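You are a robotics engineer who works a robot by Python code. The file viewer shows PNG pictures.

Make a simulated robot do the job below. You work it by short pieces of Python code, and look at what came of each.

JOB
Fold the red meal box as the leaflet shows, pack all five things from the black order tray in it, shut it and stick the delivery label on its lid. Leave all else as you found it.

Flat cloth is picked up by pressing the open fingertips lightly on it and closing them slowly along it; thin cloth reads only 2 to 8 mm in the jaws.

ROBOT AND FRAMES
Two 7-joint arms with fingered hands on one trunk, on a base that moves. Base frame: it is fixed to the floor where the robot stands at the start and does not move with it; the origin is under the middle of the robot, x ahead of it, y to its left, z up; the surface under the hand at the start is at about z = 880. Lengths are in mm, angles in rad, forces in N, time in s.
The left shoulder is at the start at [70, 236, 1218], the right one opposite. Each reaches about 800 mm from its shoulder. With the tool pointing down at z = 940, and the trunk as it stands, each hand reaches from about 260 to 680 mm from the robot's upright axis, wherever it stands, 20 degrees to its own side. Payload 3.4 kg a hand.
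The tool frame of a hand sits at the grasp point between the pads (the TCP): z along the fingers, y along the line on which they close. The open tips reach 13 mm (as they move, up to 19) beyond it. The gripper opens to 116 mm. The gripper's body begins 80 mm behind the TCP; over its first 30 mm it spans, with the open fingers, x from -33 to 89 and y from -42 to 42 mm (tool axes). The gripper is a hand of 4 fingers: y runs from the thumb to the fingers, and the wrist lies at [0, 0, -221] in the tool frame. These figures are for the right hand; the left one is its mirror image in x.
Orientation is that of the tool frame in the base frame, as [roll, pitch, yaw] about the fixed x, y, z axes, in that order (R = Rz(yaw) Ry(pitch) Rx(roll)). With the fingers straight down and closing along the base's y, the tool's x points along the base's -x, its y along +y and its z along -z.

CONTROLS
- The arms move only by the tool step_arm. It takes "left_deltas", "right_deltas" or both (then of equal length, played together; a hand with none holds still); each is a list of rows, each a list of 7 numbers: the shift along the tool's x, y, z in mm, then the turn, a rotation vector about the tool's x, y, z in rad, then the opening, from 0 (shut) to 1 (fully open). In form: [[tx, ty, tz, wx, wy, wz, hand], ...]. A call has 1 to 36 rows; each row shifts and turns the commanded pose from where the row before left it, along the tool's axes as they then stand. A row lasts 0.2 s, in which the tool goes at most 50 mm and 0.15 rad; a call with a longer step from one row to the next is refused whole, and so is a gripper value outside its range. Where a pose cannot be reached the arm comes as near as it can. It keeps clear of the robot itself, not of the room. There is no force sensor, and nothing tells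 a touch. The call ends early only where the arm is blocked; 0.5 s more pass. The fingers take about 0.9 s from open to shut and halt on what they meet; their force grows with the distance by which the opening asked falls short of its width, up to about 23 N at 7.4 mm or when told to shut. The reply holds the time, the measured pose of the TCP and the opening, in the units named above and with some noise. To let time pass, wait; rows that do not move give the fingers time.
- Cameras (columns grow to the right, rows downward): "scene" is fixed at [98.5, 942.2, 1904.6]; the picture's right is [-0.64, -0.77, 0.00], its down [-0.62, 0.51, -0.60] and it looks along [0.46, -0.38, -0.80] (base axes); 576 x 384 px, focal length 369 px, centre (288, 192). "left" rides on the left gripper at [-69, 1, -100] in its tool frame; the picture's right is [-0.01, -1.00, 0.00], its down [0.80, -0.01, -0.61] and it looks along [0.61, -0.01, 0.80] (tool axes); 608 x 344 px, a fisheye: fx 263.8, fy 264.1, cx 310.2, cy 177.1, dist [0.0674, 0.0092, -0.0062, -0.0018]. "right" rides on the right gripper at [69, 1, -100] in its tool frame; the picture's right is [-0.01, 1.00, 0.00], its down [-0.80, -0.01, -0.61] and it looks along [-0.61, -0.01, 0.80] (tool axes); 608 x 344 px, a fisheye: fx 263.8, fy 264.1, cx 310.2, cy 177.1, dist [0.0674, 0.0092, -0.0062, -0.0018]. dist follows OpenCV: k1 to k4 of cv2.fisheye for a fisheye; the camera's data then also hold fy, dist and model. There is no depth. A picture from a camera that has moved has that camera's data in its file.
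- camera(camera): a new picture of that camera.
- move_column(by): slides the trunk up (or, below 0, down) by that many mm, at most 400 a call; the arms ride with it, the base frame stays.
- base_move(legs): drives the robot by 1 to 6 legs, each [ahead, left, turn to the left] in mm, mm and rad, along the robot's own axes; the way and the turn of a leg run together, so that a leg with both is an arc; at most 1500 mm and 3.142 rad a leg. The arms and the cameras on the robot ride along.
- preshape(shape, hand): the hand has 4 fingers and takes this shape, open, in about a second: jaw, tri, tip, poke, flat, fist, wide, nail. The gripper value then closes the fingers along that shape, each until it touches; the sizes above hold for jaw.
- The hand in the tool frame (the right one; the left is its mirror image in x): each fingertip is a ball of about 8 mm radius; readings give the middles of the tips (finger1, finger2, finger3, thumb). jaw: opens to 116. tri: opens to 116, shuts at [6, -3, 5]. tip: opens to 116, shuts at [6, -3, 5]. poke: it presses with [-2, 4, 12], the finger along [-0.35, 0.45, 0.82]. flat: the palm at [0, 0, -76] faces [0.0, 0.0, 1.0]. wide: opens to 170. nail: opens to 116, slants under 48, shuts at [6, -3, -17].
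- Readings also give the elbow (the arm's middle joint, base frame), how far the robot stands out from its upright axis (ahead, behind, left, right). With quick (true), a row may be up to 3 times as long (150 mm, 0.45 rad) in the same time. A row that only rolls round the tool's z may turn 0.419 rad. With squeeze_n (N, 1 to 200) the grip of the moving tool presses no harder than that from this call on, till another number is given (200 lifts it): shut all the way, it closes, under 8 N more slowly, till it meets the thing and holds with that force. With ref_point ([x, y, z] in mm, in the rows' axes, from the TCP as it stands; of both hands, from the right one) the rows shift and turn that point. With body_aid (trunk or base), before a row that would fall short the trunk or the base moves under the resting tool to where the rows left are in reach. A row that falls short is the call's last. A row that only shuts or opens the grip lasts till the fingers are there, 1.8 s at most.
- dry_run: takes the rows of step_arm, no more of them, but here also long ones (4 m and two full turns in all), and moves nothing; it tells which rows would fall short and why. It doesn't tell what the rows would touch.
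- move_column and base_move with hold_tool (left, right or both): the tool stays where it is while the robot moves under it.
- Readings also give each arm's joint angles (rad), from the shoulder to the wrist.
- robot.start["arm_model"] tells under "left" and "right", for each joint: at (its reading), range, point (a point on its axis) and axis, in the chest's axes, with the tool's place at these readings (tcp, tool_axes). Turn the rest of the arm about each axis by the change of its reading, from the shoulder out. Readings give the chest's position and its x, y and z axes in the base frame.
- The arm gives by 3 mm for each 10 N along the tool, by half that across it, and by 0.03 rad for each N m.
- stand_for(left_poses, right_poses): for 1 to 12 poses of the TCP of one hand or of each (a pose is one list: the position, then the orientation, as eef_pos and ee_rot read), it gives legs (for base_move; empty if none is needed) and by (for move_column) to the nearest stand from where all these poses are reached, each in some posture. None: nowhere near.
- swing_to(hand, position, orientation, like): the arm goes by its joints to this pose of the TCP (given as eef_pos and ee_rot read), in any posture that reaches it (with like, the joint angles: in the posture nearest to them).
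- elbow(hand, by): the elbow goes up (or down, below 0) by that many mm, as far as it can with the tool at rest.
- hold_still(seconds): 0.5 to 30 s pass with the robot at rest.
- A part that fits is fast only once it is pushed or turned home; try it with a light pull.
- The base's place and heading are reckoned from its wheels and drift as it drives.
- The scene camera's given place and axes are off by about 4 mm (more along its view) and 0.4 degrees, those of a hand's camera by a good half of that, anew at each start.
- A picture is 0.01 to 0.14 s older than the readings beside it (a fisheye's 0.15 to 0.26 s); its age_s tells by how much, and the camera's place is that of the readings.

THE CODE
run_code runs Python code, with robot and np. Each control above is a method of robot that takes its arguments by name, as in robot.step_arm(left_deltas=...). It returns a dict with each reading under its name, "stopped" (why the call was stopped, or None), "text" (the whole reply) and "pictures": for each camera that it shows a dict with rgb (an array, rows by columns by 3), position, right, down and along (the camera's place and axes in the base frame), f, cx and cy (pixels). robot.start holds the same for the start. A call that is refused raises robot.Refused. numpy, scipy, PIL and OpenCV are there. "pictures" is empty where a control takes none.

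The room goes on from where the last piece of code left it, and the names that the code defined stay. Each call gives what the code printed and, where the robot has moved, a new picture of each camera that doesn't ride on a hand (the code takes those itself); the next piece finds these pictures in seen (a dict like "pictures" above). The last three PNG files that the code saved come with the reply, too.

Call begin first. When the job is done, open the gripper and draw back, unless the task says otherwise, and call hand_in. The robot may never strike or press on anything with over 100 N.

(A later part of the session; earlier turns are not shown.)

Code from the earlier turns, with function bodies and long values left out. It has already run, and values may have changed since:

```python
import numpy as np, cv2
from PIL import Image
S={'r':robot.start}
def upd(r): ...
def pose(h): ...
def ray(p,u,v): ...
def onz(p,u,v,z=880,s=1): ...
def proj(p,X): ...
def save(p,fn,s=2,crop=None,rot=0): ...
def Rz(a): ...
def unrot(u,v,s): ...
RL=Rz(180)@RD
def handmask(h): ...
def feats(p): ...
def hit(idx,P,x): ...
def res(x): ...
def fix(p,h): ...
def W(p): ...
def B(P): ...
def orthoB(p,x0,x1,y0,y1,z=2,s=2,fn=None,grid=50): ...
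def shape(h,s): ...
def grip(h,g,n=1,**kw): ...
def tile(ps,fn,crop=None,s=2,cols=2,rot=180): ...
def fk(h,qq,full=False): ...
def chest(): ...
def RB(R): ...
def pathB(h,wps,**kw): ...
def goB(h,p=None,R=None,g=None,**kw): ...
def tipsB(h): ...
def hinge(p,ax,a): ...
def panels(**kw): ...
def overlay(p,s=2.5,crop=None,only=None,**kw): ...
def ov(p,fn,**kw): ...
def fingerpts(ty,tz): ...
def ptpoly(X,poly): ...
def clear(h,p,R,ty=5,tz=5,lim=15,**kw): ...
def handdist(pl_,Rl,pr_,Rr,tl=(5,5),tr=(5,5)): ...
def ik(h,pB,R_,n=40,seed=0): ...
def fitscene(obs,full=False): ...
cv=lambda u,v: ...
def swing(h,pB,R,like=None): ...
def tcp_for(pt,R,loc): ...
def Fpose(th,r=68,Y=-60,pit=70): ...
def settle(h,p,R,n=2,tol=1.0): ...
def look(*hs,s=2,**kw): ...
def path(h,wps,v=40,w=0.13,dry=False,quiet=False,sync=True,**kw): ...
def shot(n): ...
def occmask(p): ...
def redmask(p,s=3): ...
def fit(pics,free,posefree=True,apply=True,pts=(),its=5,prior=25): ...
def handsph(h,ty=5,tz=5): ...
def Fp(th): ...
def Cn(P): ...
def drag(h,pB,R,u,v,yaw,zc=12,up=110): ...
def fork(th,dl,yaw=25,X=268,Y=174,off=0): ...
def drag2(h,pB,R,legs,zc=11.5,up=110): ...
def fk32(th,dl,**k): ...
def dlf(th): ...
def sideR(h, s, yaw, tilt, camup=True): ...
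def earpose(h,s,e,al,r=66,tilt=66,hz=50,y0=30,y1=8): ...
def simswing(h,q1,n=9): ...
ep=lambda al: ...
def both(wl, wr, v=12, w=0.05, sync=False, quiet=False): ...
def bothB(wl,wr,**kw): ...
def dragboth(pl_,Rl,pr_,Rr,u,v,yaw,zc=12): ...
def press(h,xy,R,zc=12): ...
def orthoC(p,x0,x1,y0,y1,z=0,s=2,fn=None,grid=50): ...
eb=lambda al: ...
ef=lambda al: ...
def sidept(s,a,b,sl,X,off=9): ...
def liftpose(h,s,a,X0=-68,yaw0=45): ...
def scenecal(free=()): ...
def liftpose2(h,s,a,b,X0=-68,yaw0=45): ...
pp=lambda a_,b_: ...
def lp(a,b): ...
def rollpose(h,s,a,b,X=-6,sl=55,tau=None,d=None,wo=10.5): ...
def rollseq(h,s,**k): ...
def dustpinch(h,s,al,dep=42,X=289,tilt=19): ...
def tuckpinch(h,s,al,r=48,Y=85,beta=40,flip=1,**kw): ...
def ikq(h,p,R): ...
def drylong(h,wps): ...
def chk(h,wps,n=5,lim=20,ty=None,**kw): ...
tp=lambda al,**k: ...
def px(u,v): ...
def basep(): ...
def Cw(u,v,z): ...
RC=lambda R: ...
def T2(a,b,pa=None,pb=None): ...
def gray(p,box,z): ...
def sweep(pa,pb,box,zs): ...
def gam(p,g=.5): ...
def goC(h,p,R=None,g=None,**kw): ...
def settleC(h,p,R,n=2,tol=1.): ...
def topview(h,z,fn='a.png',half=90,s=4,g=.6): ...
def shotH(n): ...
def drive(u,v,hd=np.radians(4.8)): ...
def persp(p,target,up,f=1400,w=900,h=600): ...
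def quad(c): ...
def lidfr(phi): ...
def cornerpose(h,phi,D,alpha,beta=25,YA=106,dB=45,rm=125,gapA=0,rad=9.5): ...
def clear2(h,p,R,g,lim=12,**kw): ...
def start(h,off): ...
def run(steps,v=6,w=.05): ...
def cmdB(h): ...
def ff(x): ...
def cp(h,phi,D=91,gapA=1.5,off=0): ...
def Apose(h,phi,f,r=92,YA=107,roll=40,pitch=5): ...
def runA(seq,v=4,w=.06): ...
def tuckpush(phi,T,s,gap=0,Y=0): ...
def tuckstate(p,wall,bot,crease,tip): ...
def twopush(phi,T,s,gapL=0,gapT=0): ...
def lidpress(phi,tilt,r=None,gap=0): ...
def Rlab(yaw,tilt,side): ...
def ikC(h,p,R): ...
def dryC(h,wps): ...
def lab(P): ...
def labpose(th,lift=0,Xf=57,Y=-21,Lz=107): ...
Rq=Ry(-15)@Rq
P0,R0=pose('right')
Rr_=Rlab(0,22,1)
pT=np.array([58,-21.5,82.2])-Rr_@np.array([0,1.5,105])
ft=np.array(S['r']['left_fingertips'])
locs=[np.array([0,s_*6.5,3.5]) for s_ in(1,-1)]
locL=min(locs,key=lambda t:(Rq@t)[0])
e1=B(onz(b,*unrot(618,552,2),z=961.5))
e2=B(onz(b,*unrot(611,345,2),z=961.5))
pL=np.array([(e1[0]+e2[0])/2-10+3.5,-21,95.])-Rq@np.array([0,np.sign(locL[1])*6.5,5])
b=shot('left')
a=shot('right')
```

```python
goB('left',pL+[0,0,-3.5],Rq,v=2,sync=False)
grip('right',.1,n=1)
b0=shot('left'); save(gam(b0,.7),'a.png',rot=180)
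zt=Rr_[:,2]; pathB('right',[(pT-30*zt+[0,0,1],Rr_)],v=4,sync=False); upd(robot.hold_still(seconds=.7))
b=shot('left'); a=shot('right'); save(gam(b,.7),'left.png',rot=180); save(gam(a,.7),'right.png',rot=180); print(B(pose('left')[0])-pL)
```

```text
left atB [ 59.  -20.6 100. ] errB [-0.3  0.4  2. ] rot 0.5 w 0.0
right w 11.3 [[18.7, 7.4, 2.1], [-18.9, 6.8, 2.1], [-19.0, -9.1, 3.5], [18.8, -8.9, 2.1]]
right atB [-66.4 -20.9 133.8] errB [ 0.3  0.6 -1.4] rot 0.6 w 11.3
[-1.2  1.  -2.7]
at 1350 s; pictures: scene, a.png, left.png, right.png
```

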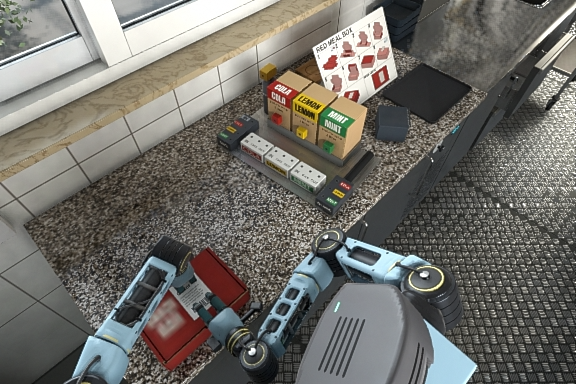

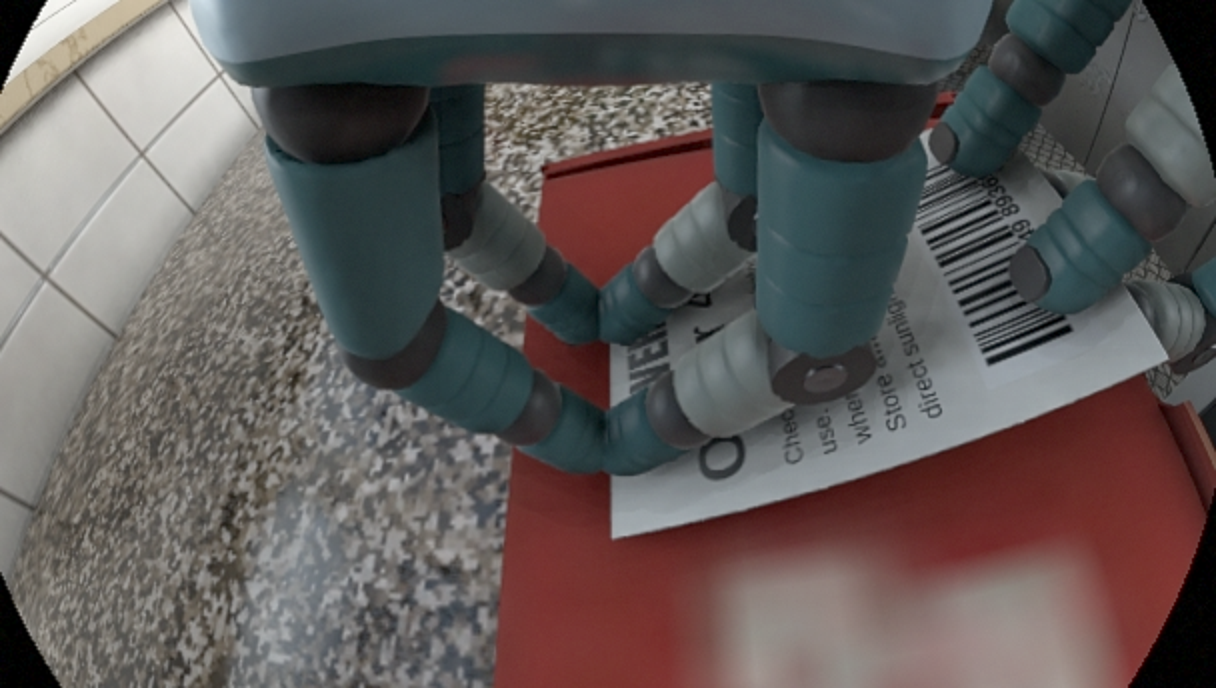

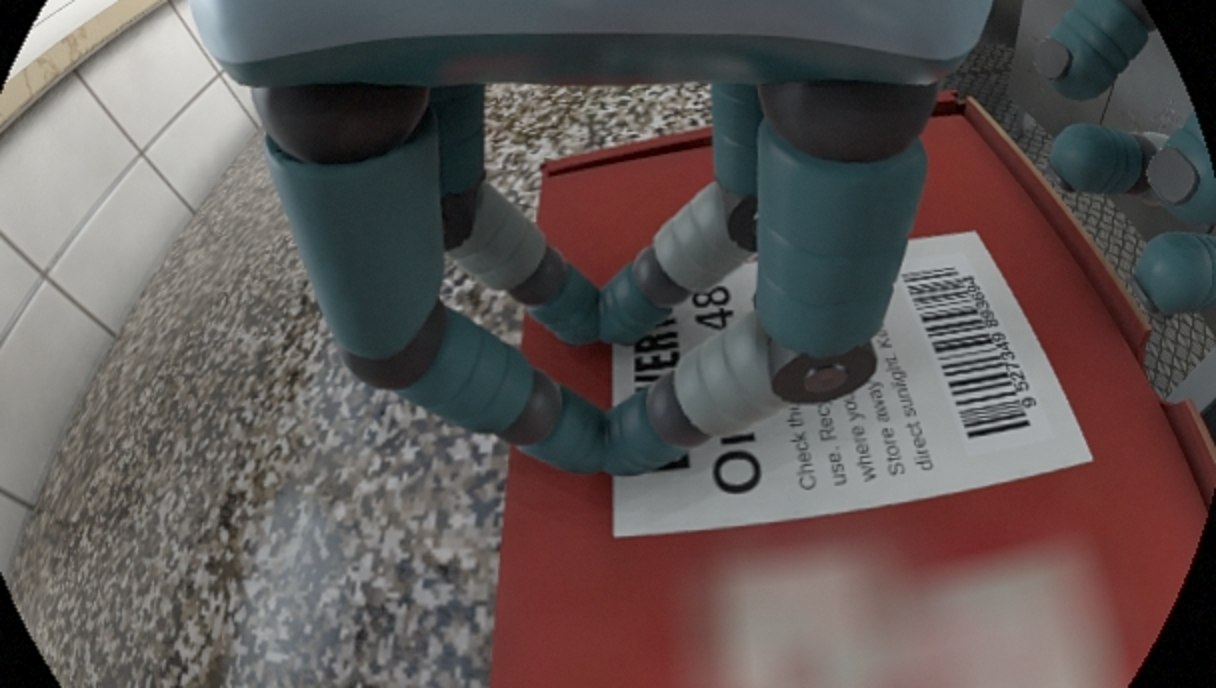

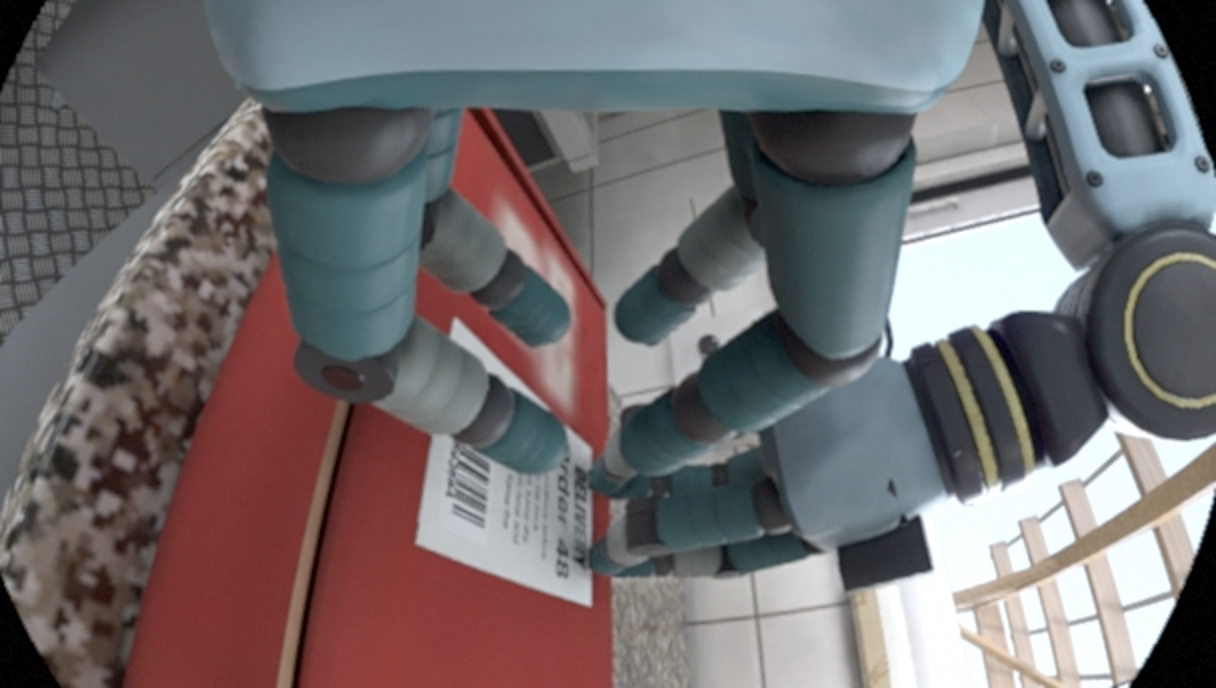

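```python
pathB('right',[(pT-60*zt+[0,0,25],Rr_),([-90,-150,200],Rlab(20,30,1),.8)],v=15,w=.08,sync=False)
Rv=Rz(-90)@RL
goB('left',pL+[0,0,18],Rq,v=5,sync=False)
def presslab(x,y,g,zc=90.5,t=2.5):
    goB('left',[x,y,112],Rv,g=g,v=12,w=.08,quiet=True); settle('left',[x,y,104],Rv)
    goB('left',[x,y,97],Rv,v=3,sync=False,quiet=True); goB('left',[x,y,zc],Rv,v=2,sync=False,quiet=True); upd(robot.hold_still(seconds=t)); print((x,y,g),B(pose('left')[0]),tipsB('left')[:,2])
    goB('left',[x,y,110],Rv,v=4,sync=False,quiet=True)
presslab(2,-22,.12,zc=89.5,t=3)
presslab(2,-22,.65,zc=89.5,t=3)
goB('left',[0,20,150],Rv,g=1,v=15); upd(robot.hold_still(seconds=.5))
b=shot('left'); save(gam(b,.7),'left.png',rot=180); orthoB(gam(b,.7),-110,110,-160,160,z=80.5,s=3,fn='b.png');
```

```text
Traceback (most recent call last):
  File "code194", line 1, in <module>
    pathB('right',[(pT-60*zt+[0,0,25],Rr_),([-90,-150,200],Rlab(20,30,1),.8)],v=15,w=.08,sync=False)
    ~~~~~^^^^^^^^^^^^^^^^^^^^^^^^^^^^^^^^^^^^^^^^^^^^^^^^^^^^^^^^^^^^^^^^^^^^^^^^^^^^^^^^^^^^^^^^^^^
  File "code22", line 18, in pathB
    return path(h,[tuple([None if w[0] is None else W(w[0]),None if len(w)<2 or w[1] is None else RB(w[1])]+list(w[2:])) for w in wps],**kw)
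  File "code37", line 12, in path
    if not d.startswith('every') and not kw.get('body_aid'): raise RuntimeError('not run (chunk %d): '%i+d[:400])
                                                             ^^^^^^^^^^^^^^^^^^^^^^^^^^^^^^^^^^^^^^^^^^^^^^^^^^^^
RuntimeError: not run (chunk 0): right hand would fall short: row 10, 11, 12 (row 10: joint 4 at its end (1 is at the shoulder); short by 14.0 mm and 0.035 rad; the last pose is in reach with the trunk moved by 100.0 mm; with body_aid the robot looks for a place from which the rows are in reach)
at 1350 s; pictures: scene
```

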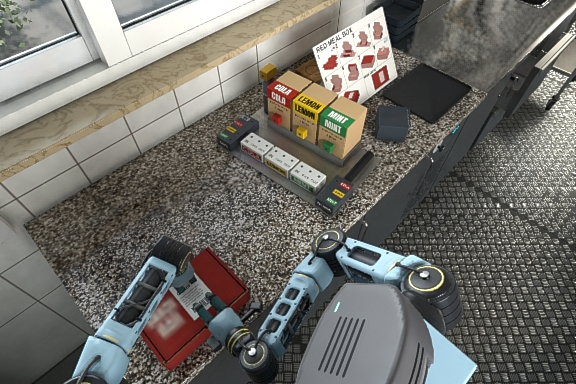

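```python
Rv=Rz(-90)@RL
goB('left',pL+[0,0,18],Rq,v=5,sync=False); goB('left',[50,60,190],Rq,v=20)
wps=[(pT-35*zt+[0,0,35],Rr_),([-40,-120,185],Rlab(15,40,1)),([0,-260,185],Rlab(35,50,1))]
chk('right',wps,ty=14,lim=12); assert drylong('right',wps)
pathB('right',wps,v=15,w=.08,sync=False); grip('right',1,squeeze_n=200)
def presslab(x,y,g,zc=90.5,t=2.5):
    goB('left',[x,y,112],Rv,g=g,v=12,w=.08,quiet=True); settle('left',[x,y,104],Rv)
    goB('left',[x,y,97],Rv,v=3,sync=False,quiet=True); goB('left',[x,y,zc],Rv,v=2,sync=False,quiet=True); upd(robot.hold_still(seconds=t)); print((x,y,g),B(pose('left')[0]),tipsB('left')[:,2])
    goB('left',[x,y,110],Rv,v=4,sync=False,quiet=True)
presslab(2,-22,.12,zc=89.5,t=3)
presslab(2,-22,.65,zc=89.5,t=3)
goB('left',[0,20,150],Rv,g=1,v=15); upd(robot.hold_still(seconds=.5))
b=shot('left'); save(gam(b,.7),'left.png',rot=180); orthoB(gam(b,.7),-110,110,-160,160,z=80.5,s=3,fn='b.png');
```

```text
left atB [ 57.7 -20.8 120.3] errB [-1.6  0.2  0.8] rot 0.5 w 0.0
left atB [ 50.5  61.1 190.4] errB [0.5 1.1 0.4] rot 0.3 w 0.0
 seg 0 ['', '', '', '', '']
 seg 1 ['', '', '', '', '']
 seg 2 ['', '', '', '', '']
every row is in reach
right atB [  -0.7 -261.3  185.2] errB [-0.7 -1.3  0.2] rot 0.1 w 12.8
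right w 115.9 [[18.1, 65.9, 5.0], [-18.8, 65.8, 6.2], [-19.3, -65.4, 4.8], [19.5, -65.5, 5.5]]
(2, -22, 0.12) [  2.6 -21.8  96.1] [91.9 90.5 91.3 91.3]
(2, -22, 0.65) [  2.2 -22.8  95.3] [89.1 89.5 91.4 91.2]
left atB [  0.3  20.6 148.6] errB [ 0.3  0.6 -1.4] rot 0.3 w 116.2
at 1383 s; pictures: scene, left.png, b.png
```

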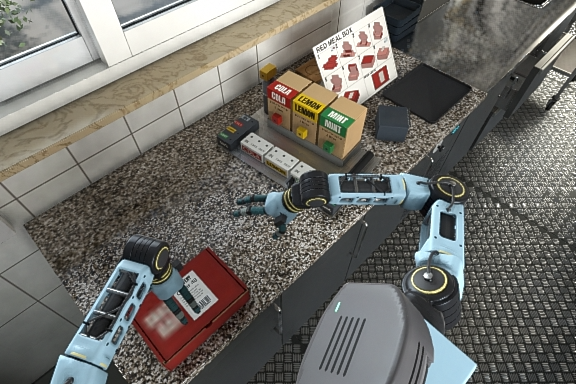

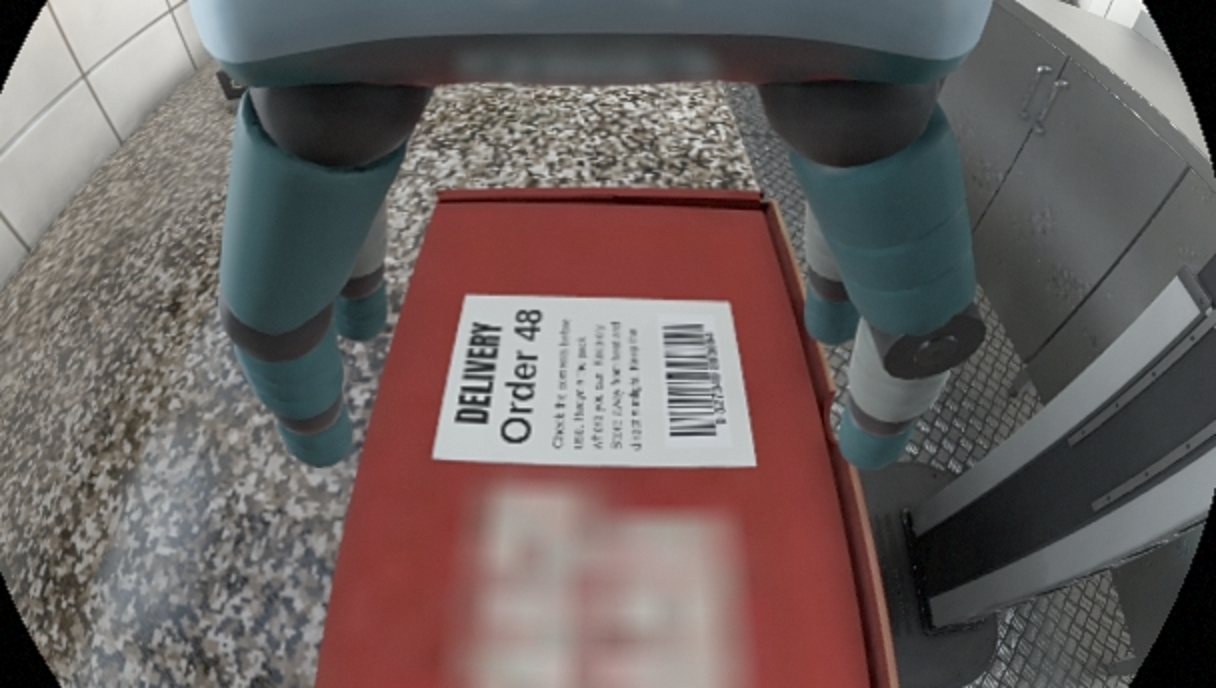

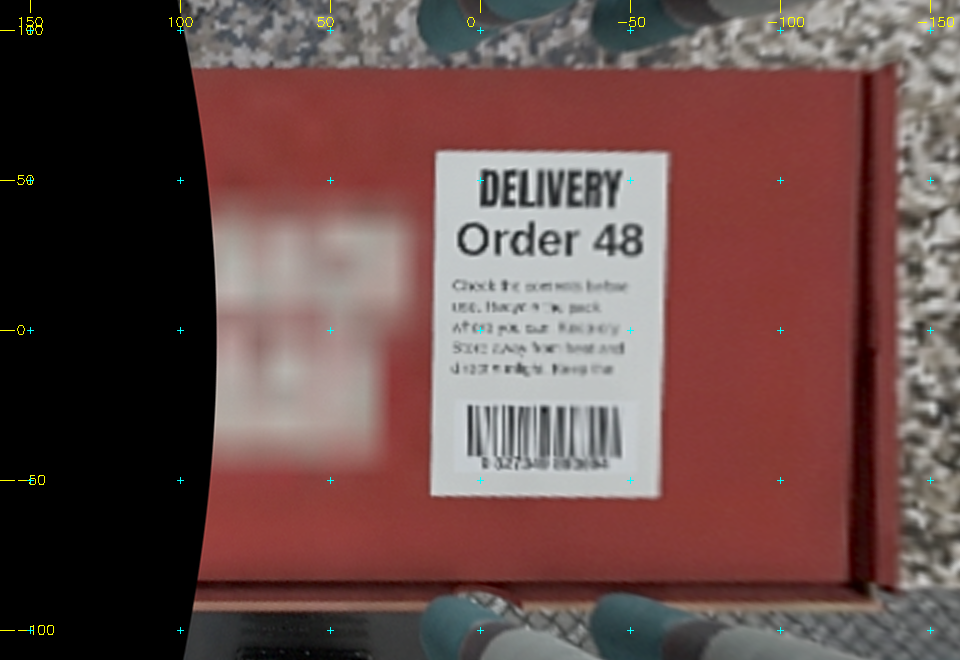

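```python
b1=b
goB('left',[-8,-23,112],Rv,g=.12,v=12,quiet=True); settle('left',[-8,-23,102],Rv)
goB('left',[-8,-23,93.5],Rv,v=2,sync=False); goB('left',[14,-23,93.5],Rv,v=3,sync=False); goB('left',[14,-23,110],Rv,v=4,sync=False)
goB('left',[0,20,150],Rv,g=1,v=15); upd(robot.hold_still(seconds=.5))
b=shot('left'); Image.fromarray(np.concatenate([orthoB(gam(q_,.7),-110,110,-160,70,z=80.5,s=3) for q_ in (b1,b)],1)).save('b.png')
```

```text
left atB [ -8.  -21.8  96.6] errB [-0.   1.2  3.1] rot 0.4 w 14.7
left atB [ 13.1 -22.4  96.7] errB [-0.9  0.6  3.2] rot 0.4 w 14.0
left atB [ 15.2 -21.5 109.1] errB [ 1.2  1.5 -0.9] rot 0.3 w 13.4
left atB [ -0.7  19.4 150.3] errB [-0.7 -0.6  0.3] rot 0.2 w 114.6
at 1394 s; pictures: scene, b.png
```

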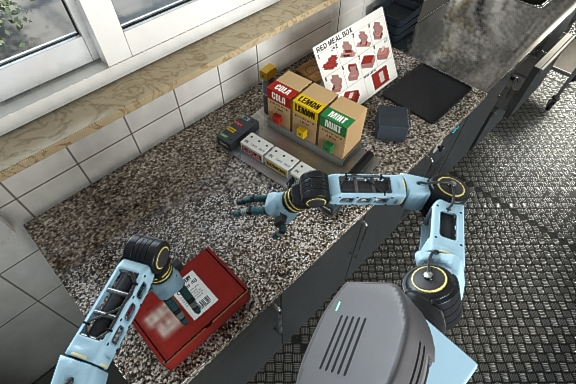

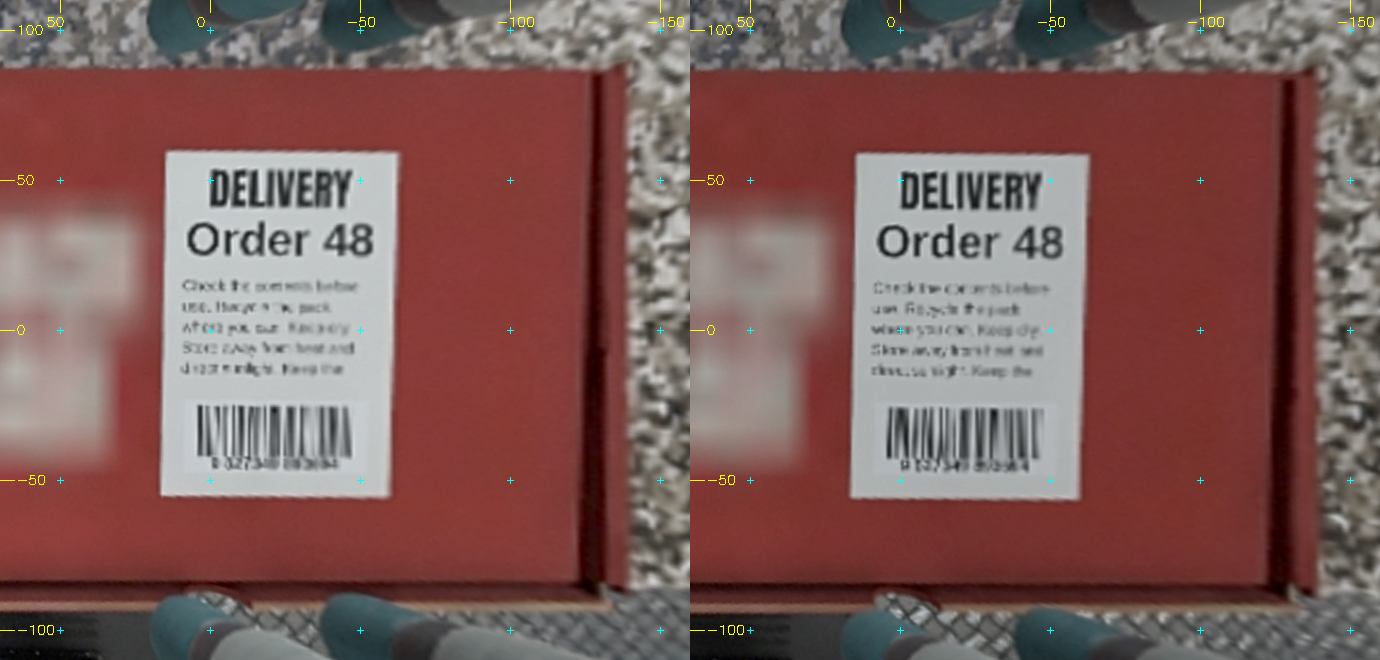

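```python
goB('left',[-30,235,200],Rv,g=1,v=25); goB('right',[-20,-290,230],Rlab(35,55,1),v=20)
upd(robot.hold_still(seconds=25))
b=shot('left'); a=shot('right')
Image.fromarray(np.concatenate([np.array(Image.fromarray(gam(q_,.7)['rgb']).rotate(180).resize((912,516),Image.BICUBIC)) for q_ in (b,a)],1)).save('a.png')
r=upd(robot.base_move(legs=[[-120,0,0]])); print(r['stopped'],r['left_width'],r['right_width'])
s1=robot.camera(camera='scene')['pictures']['scene']['rgb']; s0=robot.start['pictures']['scene']['rgb']
Image.fromarray(np.concatenate([s0[0:230,200:500],s1[0:230,200:500]],1)).resize((1800,690),Image.BICUBIC).save('b.png')
```

```text
left atB [-28.1 233.3 201.8] errB [ 1.9 -1.7  1.8] rot 0.4 w 115.7
right atB [ -21.9 -292.3  230.4] errB [-1.9 -2.3  0.4] rot 0.5 w 115.9
None 115.7 115.9
at 1425 s; pictures: scene, a.png, b.png
```

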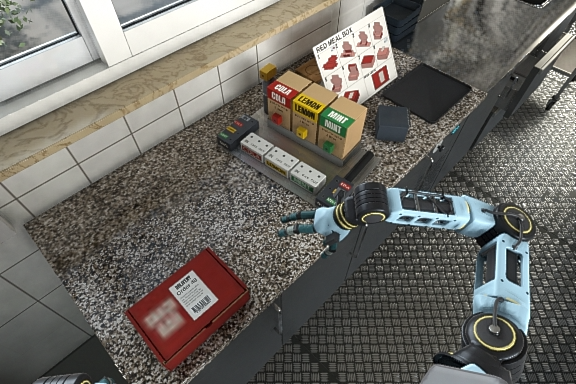

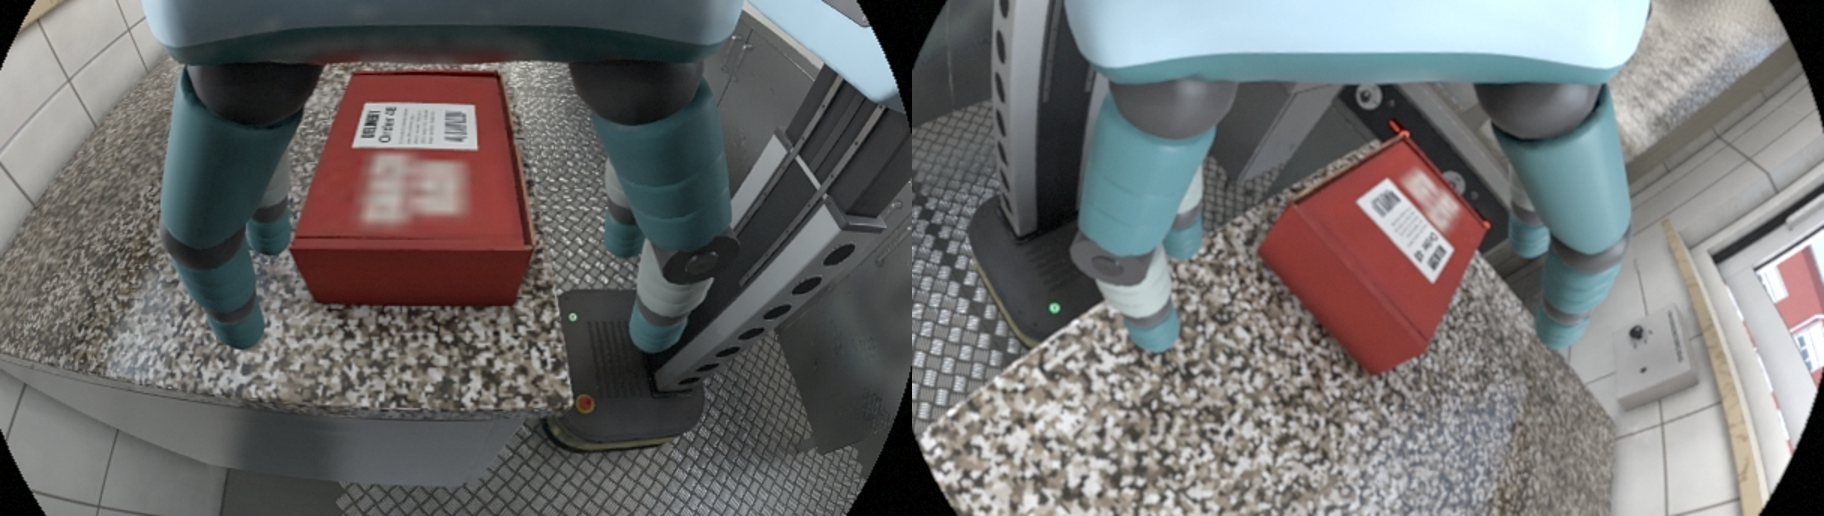

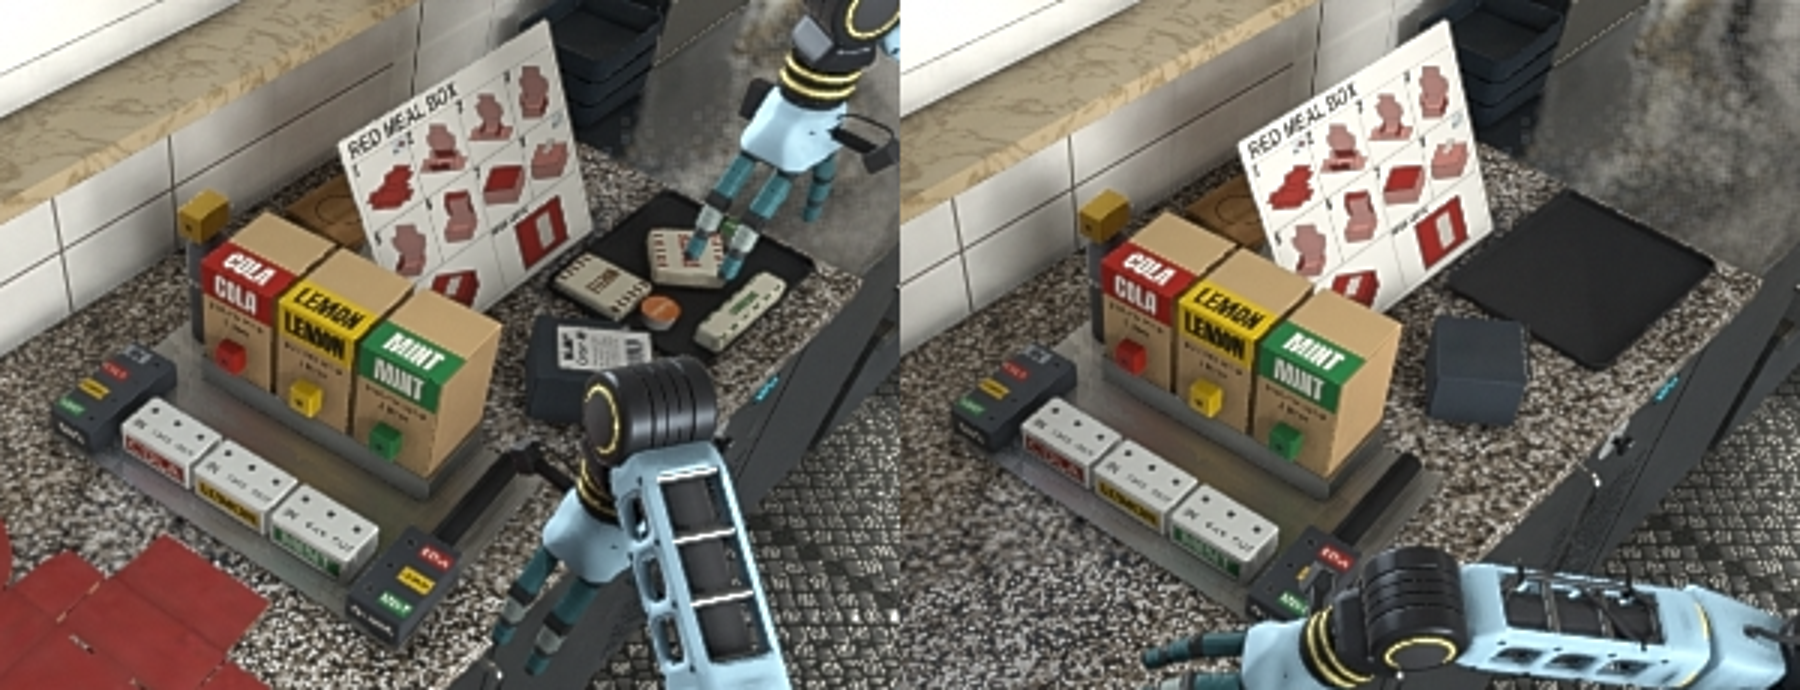

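Request:
hand_in()

```text
Handed in.
```

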